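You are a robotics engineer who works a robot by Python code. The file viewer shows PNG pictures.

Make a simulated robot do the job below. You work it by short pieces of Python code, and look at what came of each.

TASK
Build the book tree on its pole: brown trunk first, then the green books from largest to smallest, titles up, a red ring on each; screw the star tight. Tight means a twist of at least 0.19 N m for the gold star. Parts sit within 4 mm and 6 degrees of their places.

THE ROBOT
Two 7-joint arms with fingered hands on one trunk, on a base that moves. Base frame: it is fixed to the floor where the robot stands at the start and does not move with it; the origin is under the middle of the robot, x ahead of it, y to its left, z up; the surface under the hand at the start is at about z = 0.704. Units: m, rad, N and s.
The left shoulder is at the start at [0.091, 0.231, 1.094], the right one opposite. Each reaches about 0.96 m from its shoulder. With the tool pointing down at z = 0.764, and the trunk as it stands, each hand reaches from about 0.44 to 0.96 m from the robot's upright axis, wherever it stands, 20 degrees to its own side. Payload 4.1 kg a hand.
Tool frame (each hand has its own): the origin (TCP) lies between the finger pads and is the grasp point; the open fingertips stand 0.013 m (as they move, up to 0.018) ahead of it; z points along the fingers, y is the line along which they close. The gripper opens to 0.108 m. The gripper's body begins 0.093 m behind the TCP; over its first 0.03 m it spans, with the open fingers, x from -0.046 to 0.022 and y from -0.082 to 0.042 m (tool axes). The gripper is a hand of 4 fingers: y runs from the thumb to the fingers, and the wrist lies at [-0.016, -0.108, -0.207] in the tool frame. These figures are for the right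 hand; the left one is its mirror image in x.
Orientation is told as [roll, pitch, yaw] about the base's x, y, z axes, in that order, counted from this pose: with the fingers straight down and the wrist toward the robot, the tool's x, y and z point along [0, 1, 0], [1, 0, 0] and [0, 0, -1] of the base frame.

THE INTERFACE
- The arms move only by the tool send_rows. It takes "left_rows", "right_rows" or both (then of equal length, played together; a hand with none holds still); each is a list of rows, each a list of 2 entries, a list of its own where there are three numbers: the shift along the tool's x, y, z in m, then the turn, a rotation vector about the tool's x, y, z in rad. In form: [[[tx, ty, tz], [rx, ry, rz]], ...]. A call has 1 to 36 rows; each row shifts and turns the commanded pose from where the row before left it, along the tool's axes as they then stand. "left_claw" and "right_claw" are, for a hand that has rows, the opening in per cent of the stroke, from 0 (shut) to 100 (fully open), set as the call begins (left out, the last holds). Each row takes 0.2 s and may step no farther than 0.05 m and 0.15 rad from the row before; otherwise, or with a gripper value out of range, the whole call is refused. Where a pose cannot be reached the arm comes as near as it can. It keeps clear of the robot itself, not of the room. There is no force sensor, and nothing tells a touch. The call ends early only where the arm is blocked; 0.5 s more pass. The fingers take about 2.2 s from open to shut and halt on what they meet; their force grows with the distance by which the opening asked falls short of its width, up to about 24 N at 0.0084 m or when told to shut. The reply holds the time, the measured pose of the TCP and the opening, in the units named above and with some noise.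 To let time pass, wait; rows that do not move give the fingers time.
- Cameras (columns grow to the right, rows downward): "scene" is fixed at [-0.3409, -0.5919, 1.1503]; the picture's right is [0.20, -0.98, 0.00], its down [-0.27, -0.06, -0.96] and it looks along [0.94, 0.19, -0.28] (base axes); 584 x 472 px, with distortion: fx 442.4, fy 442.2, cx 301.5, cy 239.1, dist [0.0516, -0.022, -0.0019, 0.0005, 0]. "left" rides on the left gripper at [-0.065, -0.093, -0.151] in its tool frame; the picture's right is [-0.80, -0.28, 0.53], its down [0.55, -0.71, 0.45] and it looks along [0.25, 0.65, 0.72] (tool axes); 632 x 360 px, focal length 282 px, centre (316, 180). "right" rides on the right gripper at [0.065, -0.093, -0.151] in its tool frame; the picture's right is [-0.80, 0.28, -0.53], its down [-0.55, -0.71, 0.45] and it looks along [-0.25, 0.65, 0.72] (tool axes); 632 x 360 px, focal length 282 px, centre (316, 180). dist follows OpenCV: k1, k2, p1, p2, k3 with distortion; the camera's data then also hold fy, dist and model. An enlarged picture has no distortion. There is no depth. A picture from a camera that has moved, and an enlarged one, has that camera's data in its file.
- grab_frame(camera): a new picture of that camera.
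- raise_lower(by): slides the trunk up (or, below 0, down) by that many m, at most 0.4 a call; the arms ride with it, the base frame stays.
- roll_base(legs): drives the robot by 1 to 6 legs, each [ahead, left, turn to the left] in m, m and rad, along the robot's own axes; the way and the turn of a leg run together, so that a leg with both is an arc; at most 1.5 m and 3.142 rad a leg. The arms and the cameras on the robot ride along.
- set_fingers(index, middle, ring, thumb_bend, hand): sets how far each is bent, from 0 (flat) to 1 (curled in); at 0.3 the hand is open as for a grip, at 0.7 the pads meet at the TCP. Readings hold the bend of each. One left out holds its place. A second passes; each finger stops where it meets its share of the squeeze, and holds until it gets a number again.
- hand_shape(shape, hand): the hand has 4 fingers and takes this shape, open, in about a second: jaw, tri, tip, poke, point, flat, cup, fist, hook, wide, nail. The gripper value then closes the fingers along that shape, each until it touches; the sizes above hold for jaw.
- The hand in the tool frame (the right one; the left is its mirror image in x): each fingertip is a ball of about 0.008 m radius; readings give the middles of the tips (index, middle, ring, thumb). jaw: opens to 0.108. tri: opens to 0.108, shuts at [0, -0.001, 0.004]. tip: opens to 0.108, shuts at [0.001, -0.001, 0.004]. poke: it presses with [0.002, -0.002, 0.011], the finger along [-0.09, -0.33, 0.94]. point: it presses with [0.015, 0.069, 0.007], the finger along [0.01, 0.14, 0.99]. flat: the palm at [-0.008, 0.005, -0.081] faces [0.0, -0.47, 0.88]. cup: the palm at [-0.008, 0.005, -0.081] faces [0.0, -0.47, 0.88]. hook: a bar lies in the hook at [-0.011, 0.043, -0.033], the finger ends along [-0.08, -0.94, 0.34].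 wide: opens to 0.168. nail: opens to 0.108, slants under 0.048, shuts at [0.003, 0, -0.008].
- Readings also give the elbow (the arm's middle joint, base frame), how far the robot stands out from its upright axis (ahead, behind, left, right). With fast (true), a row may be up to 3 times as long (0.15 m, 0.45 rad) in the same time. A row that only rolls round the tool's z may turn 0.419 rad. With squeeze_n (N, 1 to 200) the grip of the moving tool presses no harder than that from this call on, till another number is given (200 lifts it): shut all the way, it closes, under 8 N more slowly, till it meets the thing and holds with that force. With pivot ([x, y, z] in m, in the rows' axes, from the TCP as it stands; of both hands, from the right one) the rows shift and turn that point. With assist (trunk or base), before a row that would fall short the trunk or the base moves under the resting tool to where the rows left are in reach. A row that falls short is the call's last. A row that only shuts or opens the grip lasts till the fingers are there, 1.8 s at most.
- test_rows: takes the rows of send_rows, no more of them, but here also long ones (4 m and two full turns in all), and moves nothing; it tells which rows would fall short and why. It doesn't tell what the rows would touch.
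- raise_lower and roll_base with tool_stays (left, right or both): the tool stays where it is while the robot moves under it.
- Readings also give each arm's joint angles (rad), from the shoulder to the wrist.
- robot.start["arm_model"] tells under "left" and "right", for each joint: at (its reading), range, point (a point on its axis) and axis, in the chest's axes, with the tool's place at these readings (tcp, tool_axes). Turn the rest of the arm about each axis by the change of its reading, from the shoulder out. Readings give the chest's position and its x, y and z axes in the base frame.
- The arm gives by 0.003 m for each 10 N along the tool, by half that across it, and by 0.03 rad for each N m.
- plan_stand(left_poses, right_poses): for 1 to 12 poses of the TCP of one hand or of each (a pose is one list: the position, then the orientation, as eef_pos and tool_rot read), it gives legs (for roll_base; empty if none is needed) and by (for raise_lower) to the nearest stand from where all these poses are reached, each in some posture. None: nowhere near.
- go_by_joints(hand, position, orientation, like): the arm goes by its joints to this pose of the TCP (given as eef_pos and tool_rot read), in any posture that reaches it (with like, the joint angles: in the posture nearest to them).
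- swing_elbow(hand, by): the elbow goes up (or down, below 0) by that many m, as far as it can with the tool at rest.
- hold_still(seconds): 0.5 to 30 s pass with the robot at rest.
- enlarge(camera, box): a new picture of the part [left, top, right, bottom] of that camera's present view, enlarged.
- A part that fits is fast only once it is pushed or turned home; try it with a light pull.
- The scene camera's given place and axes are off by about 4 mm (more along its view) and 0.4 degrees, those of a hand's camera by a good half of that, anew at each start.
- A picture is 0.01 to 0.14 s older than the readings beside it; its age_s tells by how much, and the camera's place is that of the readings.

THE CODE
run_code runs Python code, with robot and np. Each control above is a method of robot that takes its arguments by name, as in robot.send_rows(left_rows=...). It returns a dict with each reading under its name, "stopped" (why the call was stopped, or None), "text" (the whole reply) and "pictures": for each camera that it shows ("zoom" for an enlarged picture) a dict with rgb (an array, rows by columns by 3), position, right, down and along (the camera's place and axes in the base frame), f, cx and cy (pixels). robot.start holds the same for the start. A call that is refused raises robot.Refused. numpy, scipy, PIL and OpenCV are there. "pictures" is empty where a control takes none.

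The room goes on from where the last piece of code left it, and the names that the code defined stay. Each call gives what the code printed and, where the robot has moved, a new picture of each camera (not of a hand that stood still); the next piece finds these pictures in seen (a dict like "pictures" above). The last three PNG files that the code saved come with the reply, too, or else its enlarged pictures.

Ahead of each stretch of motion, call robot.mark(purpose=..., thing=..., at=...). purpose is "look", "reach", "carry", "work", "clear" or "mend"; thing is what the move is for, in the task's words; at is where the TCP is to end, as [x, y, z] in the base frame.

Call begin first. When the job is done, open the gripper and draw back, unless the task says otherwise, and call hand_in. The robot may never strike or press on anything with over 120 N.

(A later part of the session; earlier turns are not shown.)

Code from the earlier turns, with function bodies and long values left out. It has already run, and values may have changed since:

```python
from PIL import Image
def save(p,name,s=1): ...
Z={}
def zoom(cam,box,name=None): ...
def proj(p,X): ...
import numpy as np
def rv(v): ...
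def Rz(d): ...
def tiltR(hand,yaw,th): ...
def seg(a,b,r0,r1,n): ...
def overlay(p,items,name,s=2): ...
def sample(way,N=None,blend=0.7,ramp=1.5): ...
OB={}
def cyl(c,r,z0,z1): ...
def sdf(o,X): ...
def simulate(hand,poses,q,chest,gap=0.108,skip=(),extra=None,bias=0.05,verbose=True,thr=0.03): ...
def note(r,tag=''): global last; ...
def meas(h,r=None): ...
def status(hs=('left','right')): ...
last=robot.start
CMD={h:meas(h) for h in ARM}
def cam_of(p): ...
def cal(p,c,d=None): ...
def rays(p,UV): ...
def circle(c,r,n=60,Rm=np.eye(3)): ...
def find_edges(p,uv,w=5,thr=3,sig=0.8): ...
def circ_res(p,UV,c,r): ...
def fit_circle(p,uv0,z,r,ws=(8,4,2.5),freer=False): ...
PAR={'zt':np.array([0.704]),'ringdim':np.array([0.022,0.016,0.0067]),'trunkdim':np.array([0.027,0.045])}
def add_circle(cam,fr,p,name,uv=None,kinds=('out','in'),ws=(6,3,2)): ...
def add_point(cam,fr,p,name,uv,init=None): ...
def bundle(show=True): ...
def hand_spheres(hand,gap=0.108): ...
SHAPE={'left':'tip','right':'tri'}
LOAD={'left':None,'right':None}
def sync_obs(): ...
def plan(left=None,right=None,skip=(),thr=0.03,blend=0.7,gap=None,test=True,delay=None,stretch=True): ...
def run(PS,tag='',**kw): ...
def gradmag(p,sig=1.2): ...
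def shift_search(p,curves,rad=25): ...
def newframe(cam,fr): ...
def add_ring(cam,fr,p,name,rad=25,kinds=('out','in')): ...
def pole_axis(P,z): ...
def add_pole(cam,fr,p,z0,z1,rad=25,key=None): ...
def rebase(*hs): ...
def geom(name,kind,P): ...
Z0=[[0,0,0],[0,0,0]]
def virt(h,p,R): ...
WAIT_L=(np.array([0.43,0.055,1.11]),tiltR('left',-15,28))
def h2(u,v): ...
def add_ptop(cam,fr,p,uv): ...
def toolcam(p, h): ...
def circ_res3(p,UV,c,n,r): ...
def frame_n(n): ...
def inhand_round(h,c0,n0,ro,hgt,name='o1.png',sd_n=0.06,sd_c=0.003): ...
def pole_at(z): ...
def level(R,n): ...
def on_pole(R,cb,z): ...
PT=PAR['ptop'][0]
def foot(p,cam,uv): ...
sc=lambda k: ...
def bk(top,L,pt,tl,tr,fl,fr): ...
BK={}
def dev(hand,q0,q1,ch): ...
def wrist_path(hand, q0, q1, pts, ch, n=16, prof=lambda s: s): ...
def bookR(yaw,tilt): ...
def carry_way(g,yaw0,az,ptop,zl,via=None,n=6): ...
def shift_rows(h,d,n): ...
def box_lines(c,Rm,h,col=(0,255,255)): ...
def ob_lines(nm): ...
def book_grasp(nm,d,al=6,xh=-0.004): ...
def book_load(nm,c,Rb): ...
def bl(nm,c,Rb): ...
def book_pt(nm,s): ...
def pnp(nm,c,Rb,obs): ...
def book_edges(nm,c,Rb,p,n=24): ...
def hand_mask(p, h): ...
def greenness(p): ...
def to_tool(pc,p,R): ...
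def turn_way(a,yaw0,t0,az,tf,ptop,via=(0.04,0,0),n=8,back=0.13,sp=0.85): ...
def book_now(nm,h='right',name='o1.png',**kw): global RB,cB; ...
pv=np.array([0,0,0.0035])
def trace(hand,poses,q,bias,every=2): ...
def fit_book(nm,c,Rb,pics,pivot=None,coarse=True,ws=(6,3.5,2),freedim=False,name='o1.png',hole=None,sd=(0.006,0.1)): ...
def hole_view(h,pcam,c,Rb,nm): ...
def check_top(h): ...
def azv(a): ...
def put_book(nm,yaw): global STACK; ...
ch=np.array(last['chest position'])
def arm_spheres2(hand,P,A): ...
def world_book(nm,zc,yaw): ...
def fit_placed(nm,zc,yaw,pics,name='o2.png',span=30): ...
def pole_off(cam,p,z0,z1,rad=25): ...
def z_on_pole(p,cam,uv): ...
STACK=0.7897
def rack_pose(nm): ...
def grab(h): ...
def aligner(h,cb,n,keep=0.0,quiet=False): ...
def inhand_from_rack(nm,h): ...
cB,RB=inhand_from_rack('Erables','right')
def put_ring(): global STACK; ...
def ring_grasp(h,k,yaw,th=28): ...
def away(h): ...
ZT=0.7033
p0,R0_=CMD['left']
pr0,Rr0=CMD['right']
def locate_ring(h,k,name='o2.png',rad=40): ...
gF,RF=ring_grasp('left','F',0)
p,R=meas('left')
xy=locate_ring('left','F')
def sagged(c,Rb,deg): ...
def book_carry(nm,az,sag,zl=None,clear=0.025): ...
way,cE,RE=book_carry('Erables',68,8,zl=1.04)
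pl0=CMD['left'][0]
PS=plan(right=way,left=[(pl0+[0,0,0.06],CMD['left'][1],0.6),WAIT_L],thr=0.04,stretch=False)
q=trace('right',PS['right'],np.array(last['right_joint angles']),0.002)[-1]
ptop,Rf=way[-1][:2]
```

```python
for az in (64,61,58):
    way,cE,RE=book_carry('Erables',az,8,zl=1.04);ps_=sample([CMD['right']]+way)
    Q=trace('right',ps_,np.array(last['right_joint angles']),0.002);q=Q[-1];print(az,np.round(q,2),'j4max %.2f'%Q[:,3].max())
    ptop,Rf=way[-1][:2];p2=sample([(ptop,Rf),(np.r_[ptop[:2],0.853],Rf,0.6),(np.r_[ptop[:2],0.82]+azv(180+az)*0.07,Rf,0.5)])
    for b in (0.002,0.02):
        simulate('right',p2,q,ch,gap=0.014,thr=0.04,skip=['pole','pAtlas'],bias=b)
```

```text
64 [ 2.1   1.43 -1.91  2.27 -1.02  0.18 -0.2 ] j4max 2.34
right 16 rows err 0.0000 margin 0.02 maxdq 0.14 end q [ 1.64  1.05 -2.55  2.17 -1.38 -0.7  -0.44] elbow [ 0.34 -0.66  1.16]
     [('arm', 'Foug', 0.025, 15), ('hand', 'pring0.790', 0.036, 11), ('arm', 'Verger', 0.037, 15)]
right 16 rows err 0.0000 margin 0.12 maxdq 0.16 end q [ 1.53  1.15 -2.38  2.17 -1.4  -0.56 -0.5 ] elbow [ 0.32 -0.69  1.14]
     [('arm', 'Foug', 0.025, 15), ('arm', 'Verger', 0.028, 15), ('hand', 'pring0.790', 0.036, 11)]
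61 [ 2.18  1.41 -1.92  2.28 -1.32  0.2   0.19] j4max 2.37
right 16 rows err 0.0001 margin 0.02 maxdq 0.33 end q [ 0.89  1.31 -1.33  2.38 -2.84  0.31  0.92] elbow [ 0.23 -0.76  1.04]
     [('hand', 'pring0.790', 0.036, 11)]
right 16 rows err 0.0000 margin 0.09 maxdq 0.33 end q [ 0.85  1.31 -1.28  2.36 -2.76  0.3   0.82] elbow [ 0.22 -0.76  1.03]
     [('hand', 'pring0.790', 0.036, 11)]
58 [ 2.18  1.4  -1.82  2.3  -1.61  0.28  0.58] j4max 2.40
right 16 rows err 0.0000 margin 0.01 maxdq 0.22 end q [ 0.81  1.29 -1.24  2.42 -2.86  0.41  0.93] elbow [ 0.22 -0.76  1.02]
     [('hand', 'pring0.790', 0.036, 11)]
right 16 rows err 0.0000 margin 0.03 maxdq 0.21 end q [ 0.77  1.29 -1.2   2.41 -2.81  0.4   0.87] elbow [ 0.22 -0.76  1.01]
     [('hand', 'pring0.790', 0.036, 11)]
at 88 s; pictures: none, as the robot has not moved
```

```python
way,cE,RE=book_carry('Erables',65,8,zl=1.04)
PS=plan(right=way,left=[(pl0+[0,0,0.06],CMD['left'][1],0.6),WAIT_L],thr=0.0,stretch=False,test=False)
robot.mark(purpose='carry',thing='second green book (Nos erables)',at=np.r_[way[-1][0][:2],0.853].tolist())
run(PS,'topE');print(last['right_fingertips'])
def book_at_top(nm,h='right',c0=None,R0b=None):
    global cB,RB
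    o='left' if h=='right' else 'right';p,R=meas(h)
    tcr=toolcam(robot.grab_frame(camera=h)['pictures'][h],h);tcl=to_tool(grab(o),p,R)
    c1,R1=fit_book(nm,c0,R0b,[tcr],pivot=pv,name='o1.png')
    cB,RB=fit_book(nm,c1,R1,[tcr,tcl],coarse=False,name='o1.png');LOAD[h]=book_load(nm,cB,RB)
    zl=to_tool(cal(hole_view(o,tcl,cB,RB,nm),o),p,R);zr=toolcam(hole_view(h,tcr,cB,RB,nm),h);ims=[]
    for z_ in (zl,zr):
        overlay(z_,[('line',circle(cB+RB[:,1]*BK[nm]['t']/2,0.0072,24,RB[:,[2,0,1]]))],'o2.png',1);ims.append(np.array(Image.open('o2.png')))
    Image.fromarray(np.hstack(ims)).save('o2.png')
    return aligner(h,cB-RB[:,1]*BK[nm]['t']/2,RB[:,1])
at=book_at_top('Erables','right',cE,RE)
```

```text
left 33 rows err 0.0000 margin 0.36 maxdq 0.12 end q [ 1.25  1.77 -0.86  2.01 -1.01  1.   -2.64] elbow [0.12 0.41 1.2 ]
     [('load', 'table', -0.005, 0)]
right 33 rows err 0.0000 margin 0.18 maxdq 0.19 end q [ 2.07  1.44 -1.9   2.27 -0.94  0.18 -0.3 ] elbow [ 0.22 -0.72  1.28]
     []
arm-arm 0.089 at 32
left [0.4293 0.0534 1.1074] [-0.489 -0.001 -0.259] gap 0.0352 q [ 1.22  1.78 -0.83  2.03 -1.02  0.99 -2.63] elbow [0.11 0.41 1.2 ]
    off cmd [-0.7 -1.6 -2.6] [-0.03 -0.05  0.16]
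right [ 0.4581 -0.2198  1.14  ] [2.94  1.4   0.936] gap 0.0123 q [ 2.1   1.43 -1.93  2.27 -0.93  0.18 -0.31] elbow [ 0.22 -0.71  1.28]
    off cmd [ 1.8  1.8 -0.1] [-0.46  0.22 -0.  ]
t 95.5 chest [-0.0363, -0.1902, 1.0744] base [-0.0382, -0.1895, -0.003]
[[0.0068, 0.0104, 0.0035], [-0.0093, 0.013, 0.0042], [-0.0262, 0.0128, 0.0011], [-0.0011, -0.0215, 0.0034]]
Erables pts 81 inl 79 c [-7.2  7.  48.5] +- [0.3 0.4 0.8] turn [-1.9 -4.2 -2.9] dims [246.2  22.1 182.2]
Erables pts 111 inl 107 c [-8.   6.3 47. ] +- [0.1 0.1 0.1] turn [-0.1 -0.4 -0. ] dims [246.2  22.1 182.2]
hole off axis (mm) [-1.7  0.9] z 1.1303 tilt 4.5 deg
at 95 s; pictures: scene, right, left, o1.png, o2.png
```

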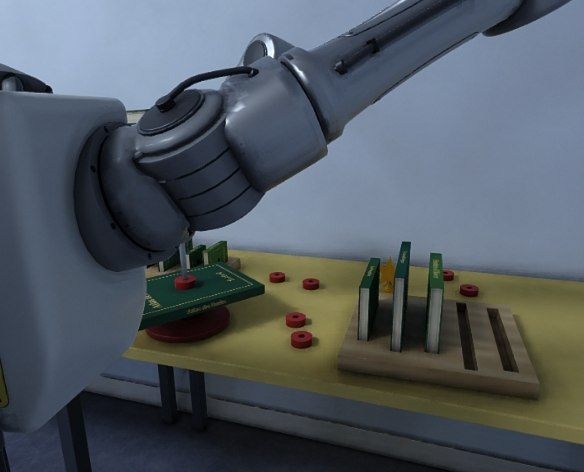

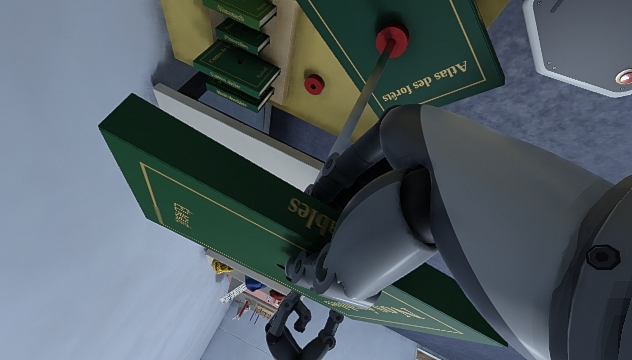

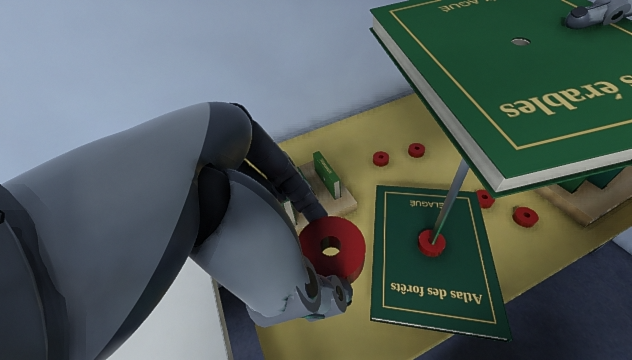

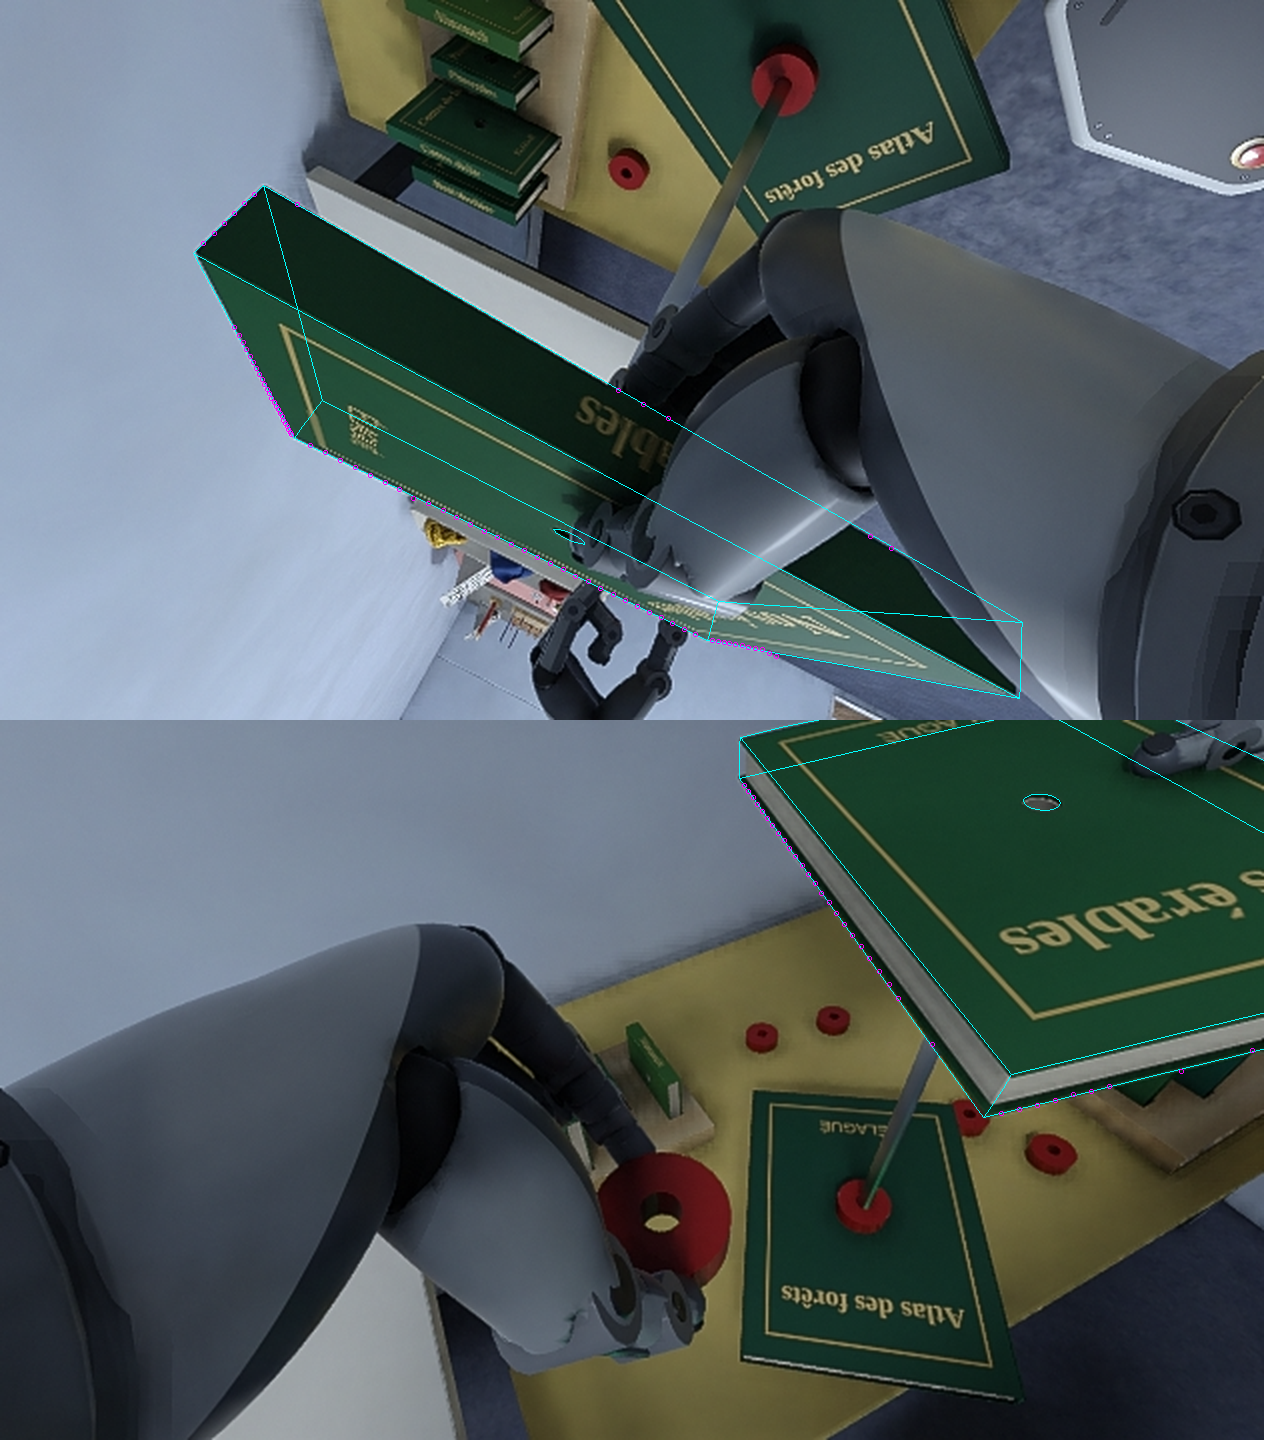

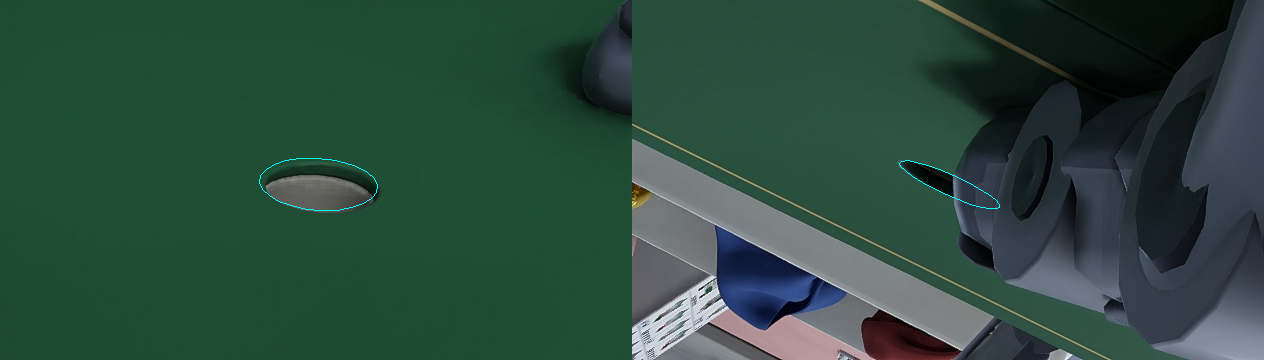

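```python
def pole_seen(h,z0,z1):
    pc=grab(h);uv=proj(pc,pole_axis(PAR,np.array([z0,z1])));lo=np.maximum(uv.min(0)-15,0);hi=np.minimum(uv.max(0)+15,[632,360])
    return pole_off(h,zoom(h,[int(lo[0]),int(lo[1]),int(hi[0]),int(hi[1])]),z0,z1)
o1=pole_seen('left',0.86,0.96);o2=pole_seen('right',0.85,0.98)
save(seen['scene'],'o1.png',0.3)
```

```text
left pole offset 0.03 mm along [0.9  0.43] width 12.1
right pole offset -1.35 mm along [-0.99  0.13] width 11.7
at 95 s; pictures: o1.png
```

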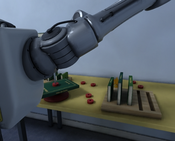

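```python
def sh(w,d): return (w[0]+np.r_[d,0]*1e-3,)+tuple(w[1:])
ex=[0.8,-0.6]
PS=plan(right=[sh(at(PT+0.008,0.2),ex),sh(at(PT-0.02,0.14),ex),sh(at(PT-0.05,0.3),ex)],blend=0.3,test=False,thr=0)
run(PS,'inE');print(last['right_fingertips'])
p,R=meas('right');tcl=to_tool(grab('left'),p,R);tcr=toolcam(robot.grab_frame(camera='right')['pictures']['right'],'right')
cB,RB=fit_book('Erables',cB,RB,[tcr,tcl],coarse=False);at=aligner('right',cB-RB[:,1]*0.011,RB[:,1],keep=0.5)
def envelope(h,w,lower,zbook,back,gap,dmax,step=0.004):
    # lowest heights of the hand, while it is drawn back, that keep 4 mm off the obstacle 'lower'
    C,r=hand_spheres(h,gap);X=C@w[1].T+w[0];out=[]
    for d in np.arange(0,dmax+1e-9,step):
        dz=0
        while dz<0.08 and min((sdf(OB[k],X+back*d-[0,0,dz+0.001])-r).min() for k in lower)>0.004: dz+=0.001
        out.append((d,dz))
    return np.array(out)
w=at(STACK+0.06);print(np.round(envelope('right',w,['pAtlas'],0,-w[1][:,2]*[1,1,0]/np.linalg.norm(w[1][:2,2]),0.014,0.07)*1000).T)
```

```text
right 12 rows err 0.0000 margin 0.21 maxdq 0.05 end q [ 1.82  1.4  -1.91  2.31 -0.97 -0.01 -0.43] elbow [ 0.25 -0.72  1.23]
     [('load', 'pole', -0.016, 11)]
arm-arm 0.083 at 7
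right [ 0.4627 -0.2238  1.065 ] [-2.996  1.354  1.278] gap 0.0127 q [ 1.85  1.39 -1.92  2.31 -0.98 -0.01 -0.41] elbow [ 0.25 -0.72  1.23]
    off cmd [ 3.5 -0.2  0.4] [-0.28  0.14  0.09]
t 98.4 chest [-0.0369, -0.1889, 1.0733] base [-0.0382, -0.1895, -0.003]
[[0.012, 0.0107, 0.0039], [-0.0095, 0.0129, 0.0037], [-0.0261, 0.0142, 0.0003], [-0.0012, -0.0221, 0.0031]]
Erables pts 167 inl 154 c [-9.4  6.9 47.6] +- [0.1 0.1 0.2] turn [-0.2 -2.1 -2.5] dims [246.2  22.1 182.2]
hole off axis (mm) [ 2.  -1.7] z 1.0577 tilt 2.9 deg
[[ 0.  4.  8. 12. 16. 20. 24. 28. 32. 36. 40. 44. 48. 52. 56. 60. 64. 68.]
 [14. 14. 14. 14. 14. 14. 14. 14. 14. 15. 18. 23. 29. 32. 37. 43. 45. 53.]]
at 98 s; pictures: scene, right, o1.png
```

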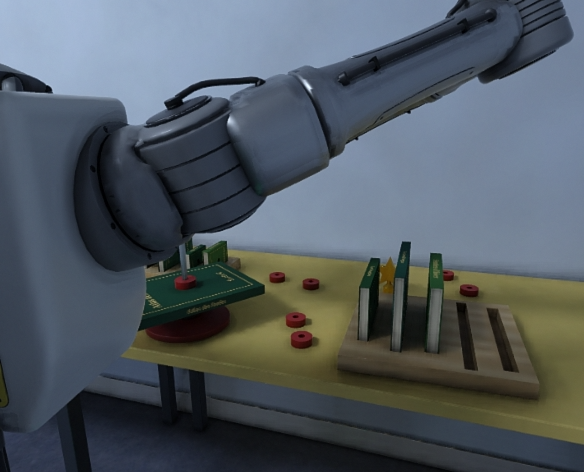

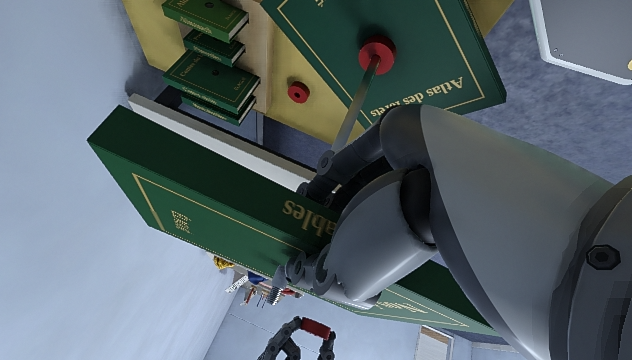

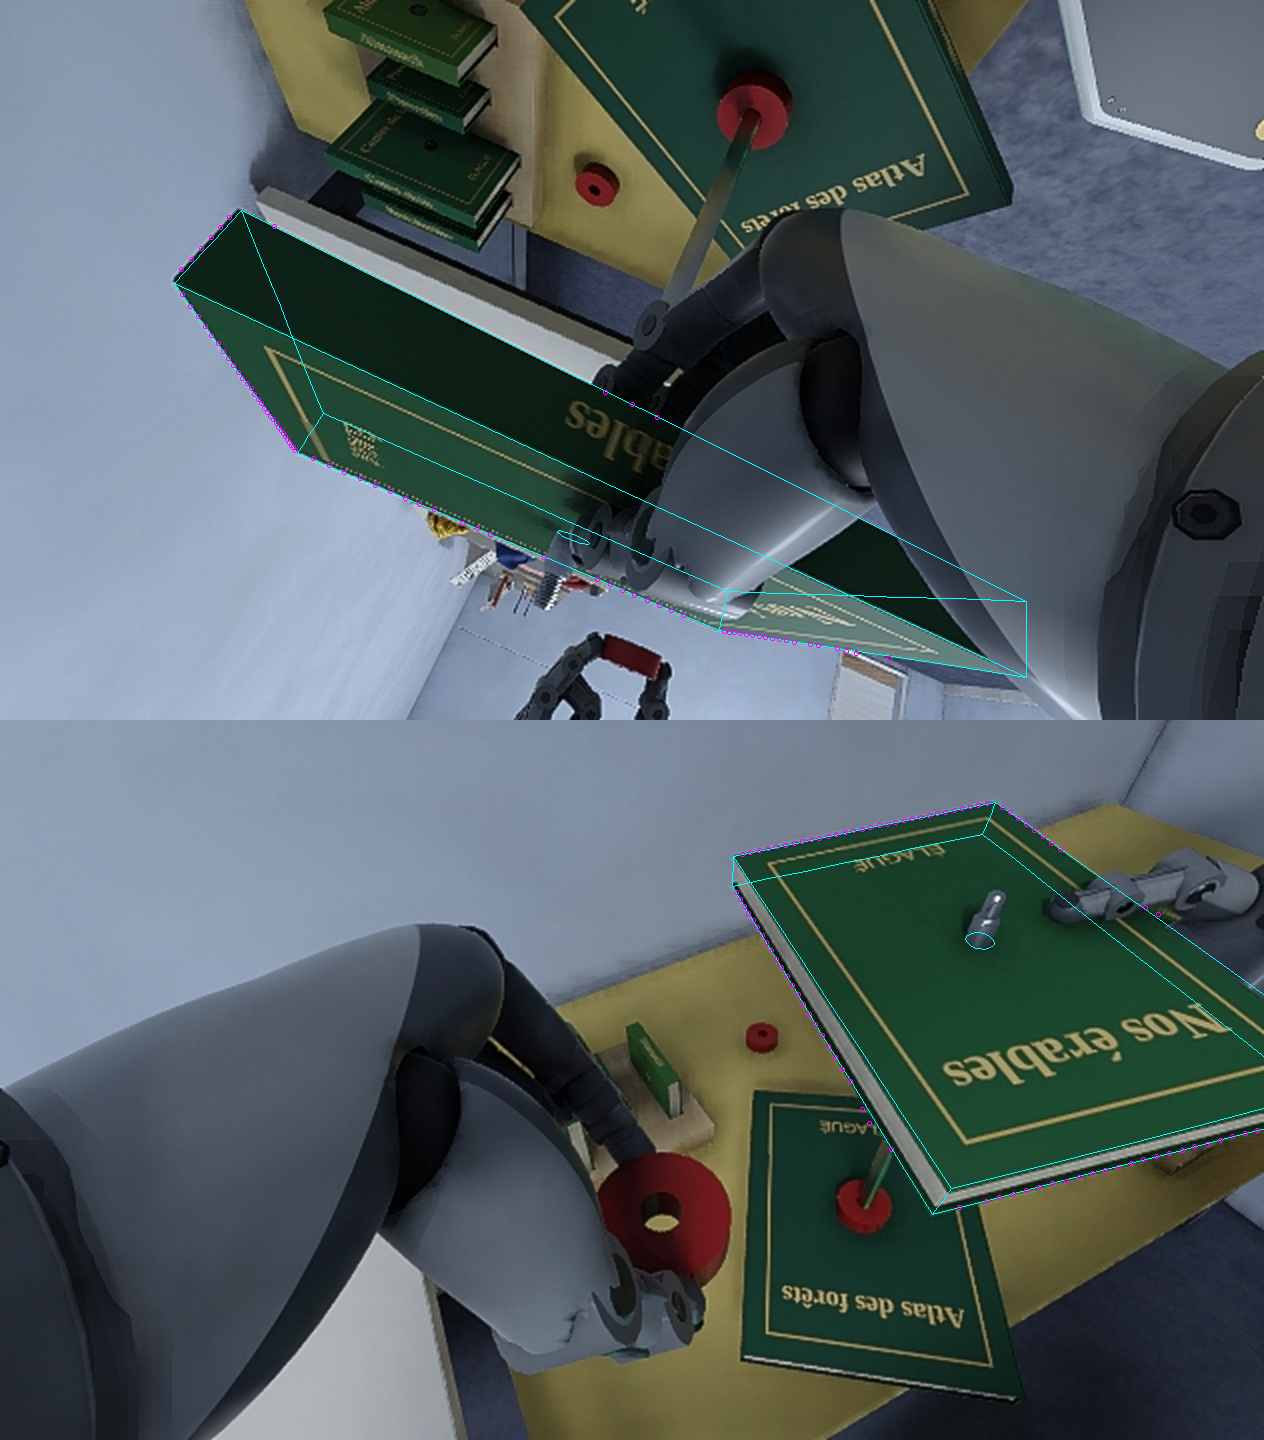

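```python
def hand_spheres(hand,gap=0.108):
    shape=SHAPE[hand];gf,gt=(gap if isinstance(gap,tuple) else (gap/2+0.008,)*2)
    k=(gf-0.008)/0.054;kt=(gt-0.008)/0.054
    S=seg([-0.016,-0.108,-0.207],[-0.016,-0.06,-0.143],0.042,0.037,3)+seg([-0.014,-0.04,-0.122],[-0.012,0.015,-0.09],0.031,0.024,4)+seg([-0.03,-0.01,-0.104],[-0.03,0.02,-0.087],0.019,0.016,2)+seg([0.005,-0.01,-0.104],[0.005,0.02,-0.087],0.018,0.016,2)
    S+=[(np.array([0.065,-0.093,-0.151])-0.008*np.array([-0.25,0.65,0.72]),0.022)]
    for i,x in enumerate((0.009,-0.01,-0.028)):
        if (shape=='tip' and i>0) or (shape=='tri' and i>1):
            S+=seg([x,0.03,-0.08],[x,0.028,-0.035],0.013,0.012,3)+seg([x,0.028,-0.035],[x,-0.005,-0.04],0.012,0.009,3)[1:]+[(np.array([x,-0.005,-0.058]),0.008)];continue
        pip=np.array([x,0.039+0.026*k,-0.039]);xt=0.001 if shape=='tip' and i==0 else x;dip=np.array([(xt*2+x)/3,gf+0.008+0.009*(1-k),-0.011])
        S+=seg([x,0.03,-0.08],pip,0.013,0.011,4)+seg(pip,dip,0.011,0.009,3)[1:]+seg(dip,[xt,gf,0.004],0.009,0.008,3)[1:]
    mp=np.array([-0.004,-0.043-0.016*kt,-0.047]);ip=np.array([-0.004,-gt-0.004-0.014*(1-kt),-0.013])
    S+=seg([-0.002,-0.037,-0.088],mp,0.02,0.013,3)+seg(mp,ip,0.012,0.0095,3)[1:]+seg(ip,[-0.003,-gt,0.003],0.0095,0.009,3)[1:]
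    C=np.array([s[0] for s in S]);r=np.array([s[1] for s in S])
    if hand=='left': C=C*[-1,1,1]
    return C,r
def release_way(h,w,nm,lower,gf,gt=0.040,pitch=38,cl=0.004,verbose=True):
    # w: pose with the book still gripped; returns lowest gripped pose and the way out
    p,R=w[:2];back=-R[:,2]*[1,1,0];back/=np.linalg.norm(back);ax=np.cross([0,0,1],-back);tip=np.array([-0.005*(1 if h=='right' else -1),gf,0.004]);T0=p+R@tip
    C,r=hand_spheres(h,(gf,gt));depth_=BK[nm]['W']/2-np.linalg.norm((T0-pole_at(T0[2]))[:2]@back[:2]);out=[]
    for s,d in [(0,0),(0.25,0.005),(0.5,0.011),(0.75,0.017),(1,0.024),(1,max(0.032,depth_+0.002)),(1,depth_+0.03)]:
        Rn=rv(ax*np.radians(pitch*s))@R;X=(C-tip)@Rn.T+T0+back*d;dz=-0.02
        while dz<0.2 and min((sdf(OB[k],X-[0,0,dz+0.0005])-r).min() for k in lower)>cl and T0[2]-dz+0.008>STACK-0.001: dz+=0.0005
        out.append([T0+back*d-[0,0,dz]-Rn@tip,Rn,T0[2]-dz+0.008-STACK,(sdf(OB['pole'],X)-r).min()])
    out[-1][0][2]=out[-2][0][2]
    if verbose: print('underside above ring (mm)',[round(o[2]*1000) for o in out],'pole room',[round(o[3]*1000) for o in out],'grip depth %.3f'%depth_)
    return (out[0][0],out[0][1]),[(o[0],o[1],0.75 if i<4 else 0.35) for i,o in enumerate(out[1:])]
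p,R=meas('right');at=aligner('right',cB-RB[:,1]*0.011,R.T@[0,0,1]*0.6+RB[:,1]*0.4,keep=0.4)
w0,rel=release_way('right',at(STACK+0.06,1,-4),'Erables',['pAtlas'],0.013)
PS=plan(right=[at(1.03,0.5),(w0[0]+[0,0,0.025],w0[1],0.6),w0+(0.3,)],thr=0.05,skip=['pole'],blend=0.4)
q=trace('right',PS['right'],np.array(last['right_joint angles']),0.002)[-1]
simulate('right',sample([w0]+rel,blend=0.3),q,ch,gap=(0.013,0.04),thr=0.05)[0]
```

```text
hole off axis (mm) [ 2.  -1.7] z 1.0577 tilt 1.8 deg
underside above ring (mm) [45, 39, 32, 23, 15, 12, -1] pole room [29, 34, 34, 32, 30, 57, 84] grip depth 0.048
right 11 rows err 0.0000 margin 0.21 maxdq 0.09 end q [ 1.51  1.07 -2.22  2.19 -1.1  -0.54 -0.6 ] elbow [ 0.34 -0.67  1.13]
     [('hand', 'pAtlas', 0.003, 10), ('hand', 'pring0.790', 0.027, 10), ('load', 'pring0.790', 0.04, 10), ('hand', 'trunk', 0.049, 10)]
arm-arm 0.090 at 0
every row is in reach
right 12 rows err 0.0000 margin 0.01 maxdq 0.29 end q [ 1.95  1.05 -2.56  2.5   0.15 -0.39 -1.55] elbow [ 0.33 -0.63  1.26]
     [('hand', 'pAtlas', 0.002, 8), ('hand', 'pring0.790', 0.029, 0), ('hand', 'pole', 0.03, 0)]
at 98 s; pictures: scene
```

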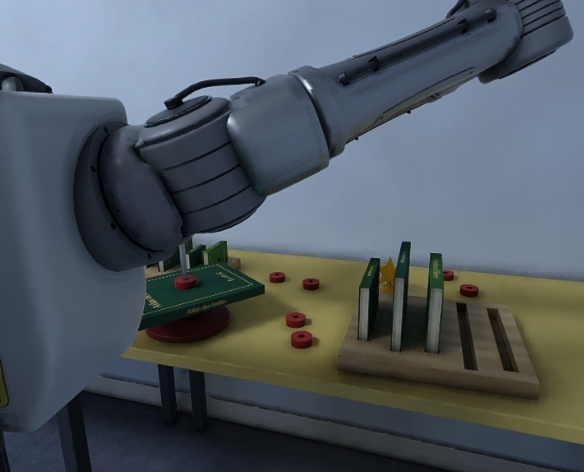

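```python
for yw in (8,14,20):
    w0,rel=release_way('right',at(STACK+0.06,1,yw),'Erables',['pAtlas'],0.013,pitch=36)
    ps_=sample([CMD['right'],at(1.0,0.5,yw*0.7),(w0[0]+[0,0,0.025],w0[1],0.6),w0+(0.3,)],blend=0.4)
    for b in (0.002,0.02):
        q,_=simulate('right',ps_,np.array(last['right_joint angles']),ch,gap=0.012,thr=0.06,skip=['pole','pAtlas','pring0.790','trunk'],bias=b)
        simulate('right',sample([w0]+rel,blend=0.3),q,ch,gap=(0.013,0.04),thr=0.06,skip=['pole','pAtlas','pring0.790','trunk'],bias=b)
```

```text
underside above ring (mm) [45, 39, 33, 25, 17, 15, 5] pole room [29, 33, 35, 32, 32, 58, 86] grip depth 0.049
right 11 rows err 0.0000 margin 0.22 maxdq 0.18 end q [ 0.83  1.15 -1.33  2.06 -1.    0.17 -1.01] elbow [ 0.26 -0.73  0.99]
     [('arm', 'Verger', -0.002, 10), ('arm', 'Foug', 0.011, 10), ('arm', 'Sentiers', 0.039, 10)]
right 12 rows err 0.0000 margin 0.28 maxdq 0.22 end q [ 1.84  1.15 -2.28  2.13 -1.22  0.28 -0.37] elbow [ 0.32 -0.66  1.23]
     [('arm', 'Verger', 0.006, 0), ('arm', 'Foug', 0.019, 0), ('arm', 'Sentiers', 0.047, 0)]
right 11 rows err 0.0000 margin 0.22 maxdq 0.18 end q [ 0.83  1.15 -1.32  2.05 -1.02  0.17 -1.  ] elbow [ 0.26 -0.73  0.99]
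     [('arm', 'Verger', -0.002, 10), ('arm', 'Foug', 0.011, 10), ('arm', 'Sentiers', 0.039, 10)]
right 12 rows err 0.0000 margin 0.38 maxdq 0.21 end q [ 1.75  1.19 -2.14  2.12 -1.32  0.37 -0.29] elbow [ 0.31 -0.68  1.21]
     [('arm', 'Verger', 0.005, 0), ('arm', 'Foug', 0.019, 0), ('arm', 'Sentiers', 0.046, 0)]
underside above ring (mm) [45, 39, 33, 25, 17, 16, 9] pole room [28, 33, 34, 32, 31, 58, 86] grip depth 0.049
right 11 rows err 0.0000 margin 0.22 maxdq 0.26 end q [ 0.79  1.12 -1.24  1.99 -0.86  0.34 -1.21] elbow [ 0.25 -0.73  0.97]
     [('arm', 'Verger', -0.015, 10), ('arm', 'Foug', -0.002, 10), ('arm', 'Sentiers', 0.028, 10)]
right 12 rows err 0.0000 margin 0.47 maxdq 0.15 end q [ 1.55  1.24 -1.88  2.05 -1.24  0.55 -0.52] elbow [ 0.3  -0.7   1.16]
     [('arm', 'Verger', -0.009, 0), ('arm', 'Foug', 0.006, 0), ('arm', 'Sentiers', 0.033, 0)]
right 11 rows err 0.0000 margin 0.22 maxdq 0.26 end q [ 0.78  1.11 -1.23  1.99 -0.87  0.34 -1.2 ] elbow [ 0.25 -0.73  0.97]
     [('arm', 'Verger', -0.015, 10), ('arm', 'Foug', -0.002, 10), ('arm', 'Sentiers', 0.028, 10)]
right 12 rows err 0.0000 margin 0.47 maxdq 0.15 end q [ 1.49  1.25 -1.8   2.04 -1.28  0.6  -0.49] elbow [ 0.3  -0.71  1.15]
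     [('arm', 'Verger', -0.009, 0), ('arm', 'Foug', 0.006, 0), ('arm', 'Sentiers', 0.033, 0)]
underside above ring (mm) [45, 39, 33, 25, 17, 16, 14] pole room [28, 33, 34, 32, 31, 58, 86] grip depth 0.049
right 12 rows err 0.0000 margin 0.22 maxdq 0.25 end q [ 0.79  1.09 -1.21  1.91 -0.77  0.49 -1.33] elbow [ 0.26 -0.72  0.96]
     [('arm', 'Verger', -0.025, 11), ('arm', 'Foug', -0.007, 11), ('arm', 'Sentiers', 0.02, 11)]
right 12 rows err 0.0000 margin 0.55 maxdq 0.13 end q [ 1.42  1.24 -1.72  1.96 -1.18  0.69 -0.71] elbow [ 0.3  -0.71  1.14]
     [('arm', 'Verger', -0.017, 0), ('arm', 'Foug', 0.001, 0), ('arm', 'Sentiers', 0.025, 0)]
right 12 rows err 0.0000 margin 0.22 maxdq 0.25 end q [ 0.78  1.08 -1.2   1.91 -0.78  0.49 -1.32] elbow [ 0.26 -0.72  0.96]
     [('arm', 'Verger', -0.025, 11), ('arm', 'Foug', -0.007, 11), ('arm', 'Sentiers', 0.019, 11)]
right 12 rows err 0.0000 margin 0.55 maxdq 0.13 end q [ 1.38  1.24 -1.66  1.96 -1.2   0.72 -0.69] elbow [ 0.3  -0.71  1.13]
     [('arm', 'Verger', -0.017, 0), ('arm', 'Foug', 0.001, 0), ('arm', 'Sentiers', 0.024, 0)]
at 98 s; pictures: none, as the robot has not moved
```

```python
def release_way(h,w,nm,lower,gf,gt=0.040,pitch=36,yaw=0,cl=0.004,verbose=True):
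    p,R=w[:2];back=-R[:,2]*[1,1,0];back/=np.linalg.norm(back);ax=np.cross([0,0,1],-back);tip=np.array([-0.005*(1 if h=='right' else -1),gf,0.004]);T0=p+R@tip
    C,r=hand_spheres(h,(gf,gt));depth_=BK[nm]['W']/2-np.linalg.norm((T0-pole_at(T0[2]))[:2]@back[:2]);out=[];dm=min(0.024,depth_*0.55)
    for s,d in [(0,0),(0.25,0.2*dm),(0.5,0.45*dm),(0.75,0.7*dm),(1,dm),(1,depth_+0.002),(1,depth_+0.034)]:
        Rn=Rz(yaw*s)@rv(ax*np.radians(pitch*s))@R;X=(C-tip)@Rn.T+T0+back*d;dz=-0.02
        while dz<0.2 and min((sdf(OB[k],X-[0,0,dz+0.0005])-r).min() for k in lower)>cl and T0[2]-dz+0.008>STACK-0.001: dz+=0.0005
        out.append([T0+back*d-[0,0,dz]-Rn@tip,Rn,T0[2]-dz+0.008-STACK,(sdf(OB['pole'],X)-r).min()])
    out[-1][0][2]=out[-2][0][2]
    if verbose: print('underside above ring (mm)',[round(o[2]*1000) for o in out],'pole room',[round(o[3]*1000) for o in out],'grip depth %.3f'%depth_)
    return (out[0][0],out[0][1]),[(o[0],o[1],0.75 if i<4 else 0.35) for i,o in enumerate(out[1:])]
PS=plan(right=[at(1.03,0.5,-0.5),at(0.95,0.6,-3)],thr=0.05,skip=['pole'],blend=0.4,test=False)
run(PS,'midE')
SK=['pole','pAtlas','pring0.790','trunk']
for yw,y2 in ((-3,12),(-3,18),(2,10)):
    w0,rel=release_way('right',at(STACK+0.06,1,yw),'Erables',['pAtlas'],0.013,yaw=y2)
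    ps_=sample([CMD['right'],(w0[0]+[0,0,0.025],w0[1],0.6),w0+(0.3,)],blend=0.4)
    for b in (0.002,0.02):
        q,_=simulate('right',ps_,np.array(last['right_joint angles']),ch,gap=0.012,thr=0.06,skip=SK,bias=b)
        simulate('right',sample([w0]+rel,blend=0.3),q,ch,gap=(0.013,0.04),thr=0.06,skip=SK,bias=b)
```

```text
right 6 rows err 0.0000 margin 0.20 maxdq 0.10 end q [ 1.76  1.21 -2.2   2.31 -1.03 -0.38 -0.52] elbow [ 0.3  -0.68  1.21]
     []
arm-arm 0.090 at 0
right [ 0.4554 -0.2218  0.9533] [-2.904  1.346  1.311] gap 0.0126 q [ 1.77  1.19 -2.24  2.32 -1.02 -0.42 -0.54] elbow [ 0.31 -0.68  1.21]
    off cmd [-0.4  0.  -3.4] [-0.    0.08 -0.16]
t 100.4 chest [-0.036, -0.1894, 1.077] base [-0.0382, -0.1895, -0.003]
underside above ring (mm) [45, 39, 33, 25, 16, 15, -1] pole room [29, 34, 34, 32, 31, 57, 89] grip depth 0.048
right 7 rows err 0.0000 margin 0.21 maxdq 0.05 end q [ 1.53  1.06 -2.23  2.18 -1.15 -0.53 -0.55] elbow [ 0.35 -0.66  1.13]
     [('arm', 'Foug', 0.059, 6)]
right 12 rows err 0.0000 margin 0.03 maxdq 0.10 end q [ 1.99  1.06 -2.54  2.21 -0.97  0.06 -0.6 ] elbow [ 0.33 -0.63  1.27]
     []
right 7 rows err 0.0000 margin 0.21 maxdq 0.06 end q [ 1.47  1.08 -2.16  2.18 -1.12 -0.49 -0.6 ] elbow [ 0.34 -0.68  1.12]
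     [('arm', 'Foug', 0.056, 6)]
right 12 rows err 0.0000 margin 0.01 maxdq 0.09 end q [ 2.    1.05 -2.56  2.22 -0.9   0.05 -0.68] elbow [ 0.33 -0.63  1.27]
     [('arm', 'Foug', 0.059, 0)]
underside above ring (mm) [45, 39, 33, 25, 17, 15, -1] pole room [29, 34, 34, 32, 31, 57, 89] grip depth 0.048
right 7 rows err 0.0000 margin 0.21 maxdq 0.05 end q [ 1.53  1.06 -2.23  2.18 -1.15 -0.53 -0.55] elbow [ 0.35 -0.66  1.13]
     [('arm', 'Foug', 0.059, 6)]
right 13 rows err 0.0000 margin 0.30 maxdq 0.13 end q [ 1.82  1.17 -2.26  2.15 -1.15  0.31 -0.56] elbow [ 0.31 -0.67  1.22]
     []
right 7 rows err 0.0000 margin 0.21 maxdq 0.06 end q [ 1.47  1.08 -2.16  2.18 -1.12 -0.49 -0.6 ] elbow [ 0.34 -0.68  1.12]
     [('arm', 'Foug', 0.056, 6)]
right 13 rows err 0.0000 margin 0.26 maxdq 0.11 end q [ 1.84  1.16 -2.3   2.15 -1.11  0.28 -0.59] elbow [ 0.31 -0.67  1.23]
     [('arm', 'Foug', 0.058, 0)]
underside above ring (mm) [45, 39, 33, 25, 17, 15, -1] pole room [29, 34, 34, 32, 31, 57, 89] grip depth 0.048
right 7 rows err 0.0000 margin 0.22 maxdq 0.12 end q [ 1.45  1.12 -2.05  2.1  -1.43 -0.33 -0.31] elbow [ 0.33 -0.68  1.12]
     [('arm', 'Foug', 0.059, 6)]
right 12 rows err 0.0000 margin 0.38 maxdq 0.14 end q [ 1.68  1.23 -2.05  2.13 -1.32  0.44 -0.37] elbow [ 0.3  -0.69  1.19]
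     []
right 7 rows err 0.0000 margin 0.22 maxdq 0.12 end q [ 1.39  1.13 -1.97  2.1  -1.42 -0.28 -0.34] elbow [ 0.32 -0.69  1.11]
     [('arm', 'Foug', 0.056, 6)]
right 12 rows err 0.0000 margin 0.38 maxdq 0.10 end q [ 1.7   1.22 -2.08  2.14 -1.3   0.42 -0.38] elbow [ 0.3  -0.69  1.2 ]
     []
at 100 s; pictures: scene, right
```

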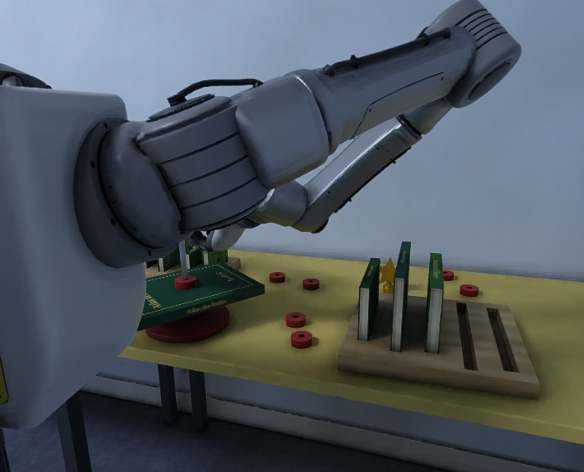

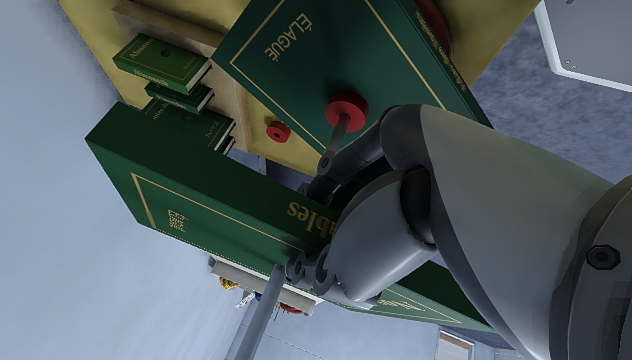

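```python
rebase('right');p,R=meas('right')
cB,RB=fit_book('Erables',cB,RB,[toolcam(robot.grab_frame(camera='right')['pictures']['right'],'right'),to_tool(grab('left'),p,R)],coarse=False)
at=aligner('right',cB-RB[:,1]*0.011,R.T@[0,0,1],keep=0.5)
w0,rel=release_way('right',at(STACK+0.06,1,2),'Erables',['pAtlas'],0.013,yaw=13)
PS=plan(right=[(w0[0]+[0,0,0.02],w0[1],0.6),(w0[0]+[0,0,0.001],w0[1],0.25)],thr=0.05,skip=['pole'],blend=0.4,test=False)
run(PS,'downE')
ps=zoom('scene',[130,220,300,350]);save(ps,'o2.png',2)
```

```text
Erables pts 156 inl 148 c [-5.8  6.8 48. ] +- [0.1 0.1 0.1] turn [ 0.4  3.  -1.4] dims [246.2  22.1 182.2]
hole off axis (mm) [ 0.6 -1.9] z 0.9464 tilt 0.0 deg
underside above ring (mm) [45, 39, 32, 25, 17, 15, -1] pole room [29, 34, 34, 31, 31, 57, 89] grip depth 0.049
right 7 rows err 0.0000 margin 0.22 maxdq 0.06 end q [ 1.5   1.08 -2.17  2.15 -1.24 -0.46 -0.48] elbow [ 0.34 -0.67  1.13]
     [('hand', 'pAtlas', 0.005, 6), ('hand', 'pring0.790', 0.027, 6), ('load', 'pring0.790', 0.041, 6), ('hand', 'trunk', 0.05, 6)]
arm-arm 0.153 at 0
right [ 0.4585 -0.2227  0.8588] [-2.896  1.348  1.352] gap 0.0131 q [ 1.5   1.09 -2.16  2.16 -1.21 -0.45 -0.52] elbow [ 0.34 -0.68  1.13]
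    off cmd [ 1.7 -1.3  3.2] [-0.1   0.21 -0.26]
t 102.3 chest [-0.0358, -0.1894, 1.0768] base [-0.0382, -0.1895, -0.003]
at 102 s; pictures: scene, right, o1.png, o2.png
```

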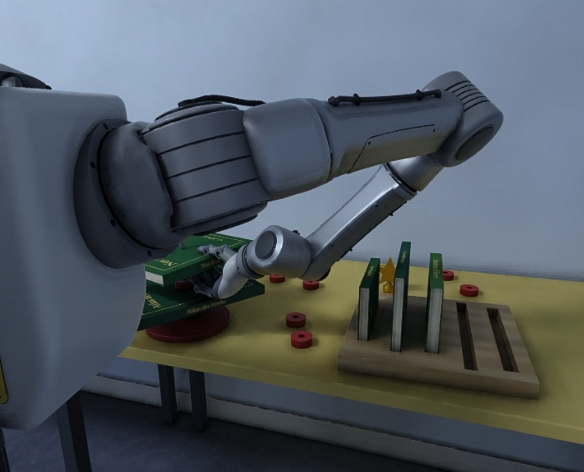

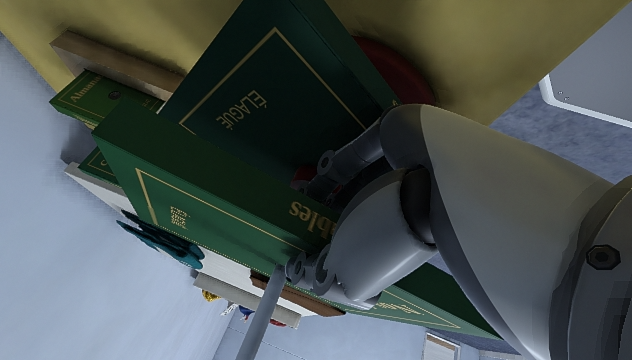

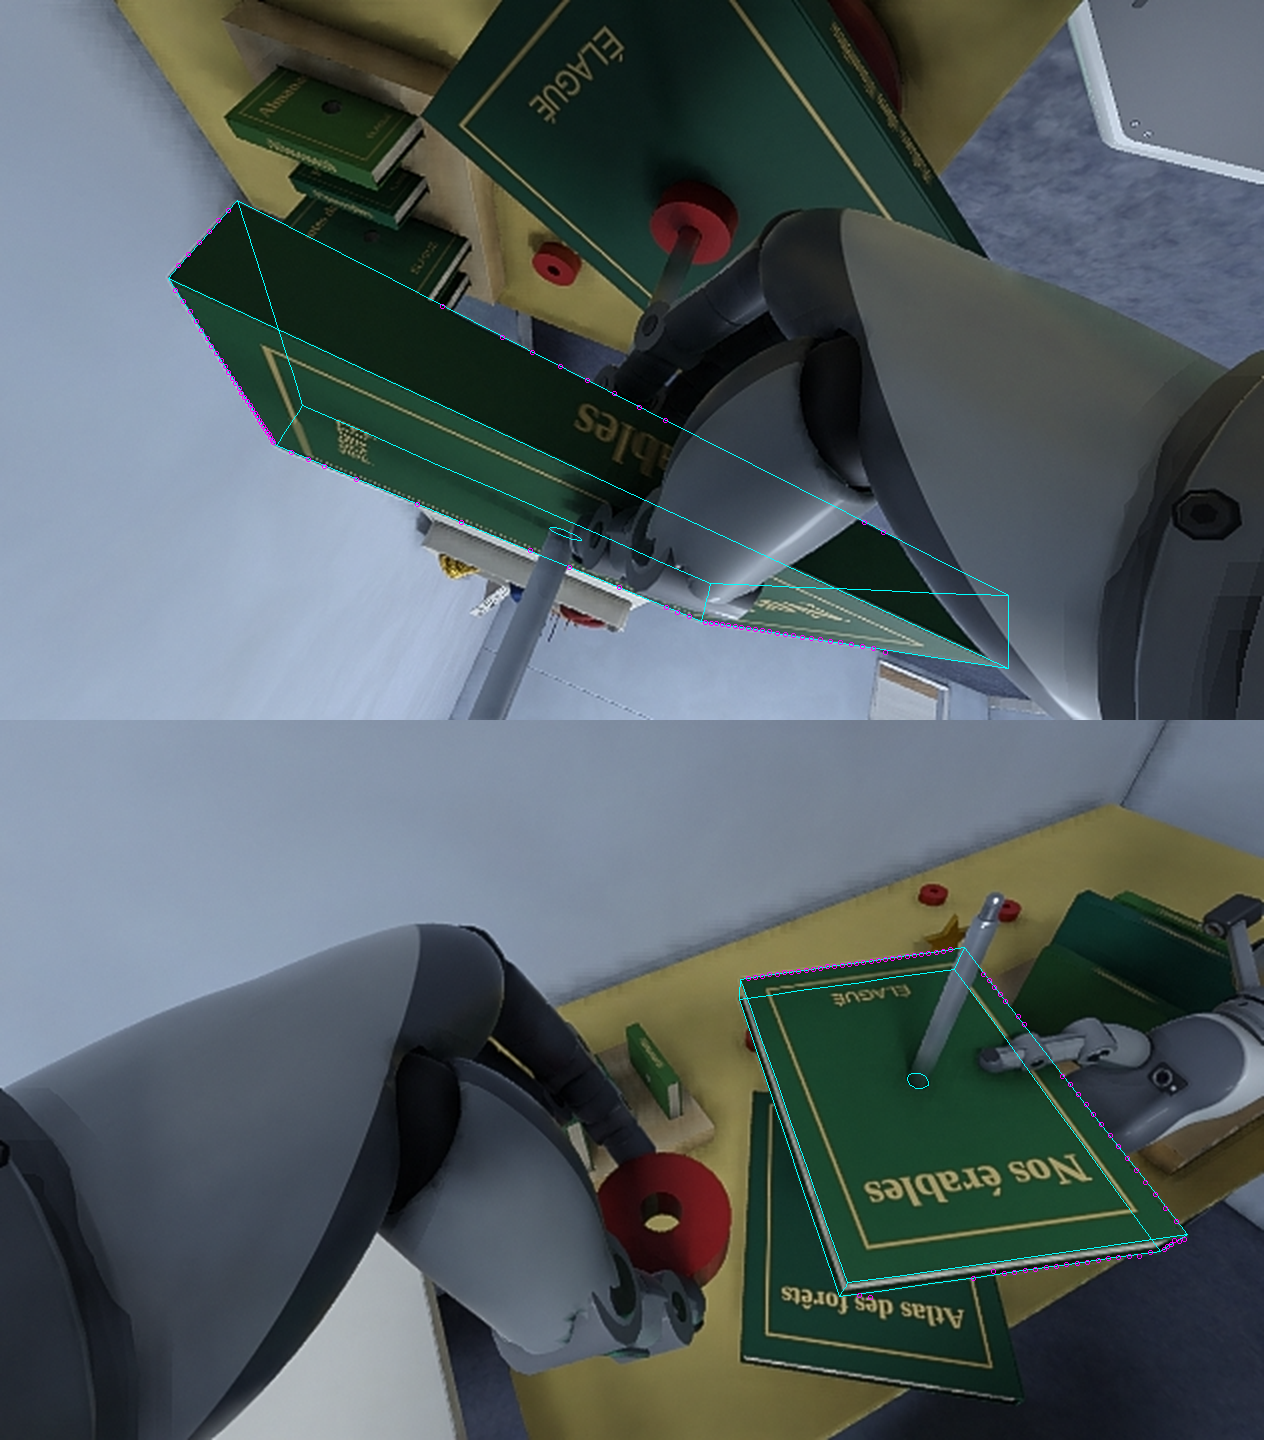

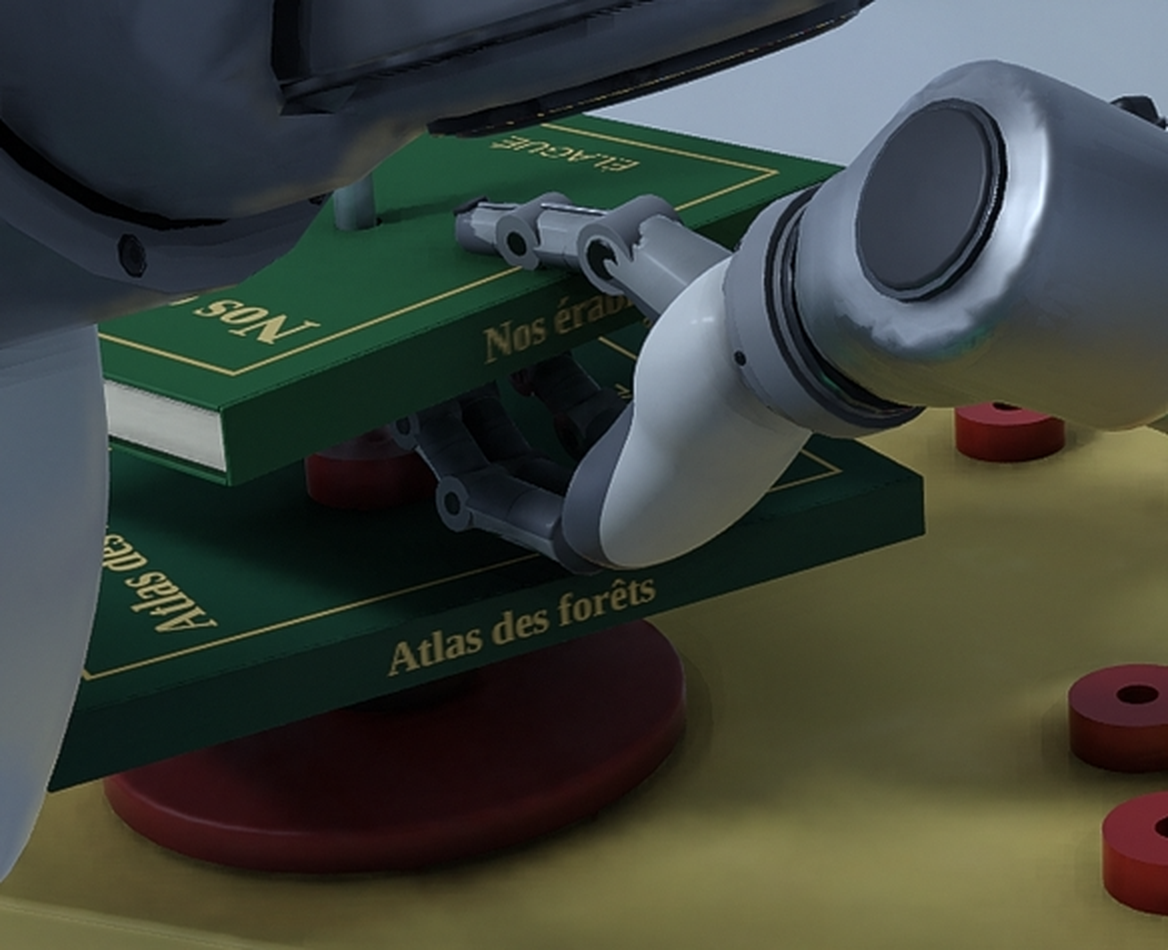

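```python
robot.mark(purpose='clear',thing='second green book (Nos erables)',at=rel[-1][0].tolist())
note(robot.set_fingers(thumb_bend=0.46,hand='right'),'relE');LOAD['right']=None;print(last['right_fingertips'])
PS=plan(right=rel[:4],thr=0.01,blend=0.3,gap={'right':(0.013,0.04)},test=False)
run(PS,'tipE');print(last['right_fingertips'])
ps=zoom('scene',[130,220,300,350]);save(ps,'o2.png',2)
```

```text
[[0.0136, 0.0106, 0.0054], [-0.0098, 0.0139, 0.0039], [-0.0275, 0.0134, 0.0007], [-0.0037, -0.0404, 0.003]]
right 9 rows err 0.0000 margin 0.24 maxdq 0.09 end q [ 1.9   0.97 -2.33  2.08 -1.05  0.19 -0.46] elbow [ 0.36 -0.6   1.25]
     [('hand', 'pAtlas', 0.004, 6)]
arm-arm 0.316 at 8
right [ 0.4544 -0.2364  0.8294] [-0.117  1.153 -1.933] gap 0.0396 q [ 1.91  0.97 -2.31  2.08 -1.06  0.21 -0.44] elbow [ 0.35 -0.61  1.24]
    off cmd [ 4.7 -2.1  1.6] [-0.32  0.04  0.25]
t 105.9 chest [-0.0365, -0.1881, 1.073] base [-0.0382, -0.1895, -0.003]
[[0.0128, 0.0123, 0.0044], [-0.0098, 0.0139, 0.0039], [-0.0272, 0.0151, 0.0002], [-0.0037, -0.0404, 0.003]]
at 106 s; pictures: scene, right, o2.png
```

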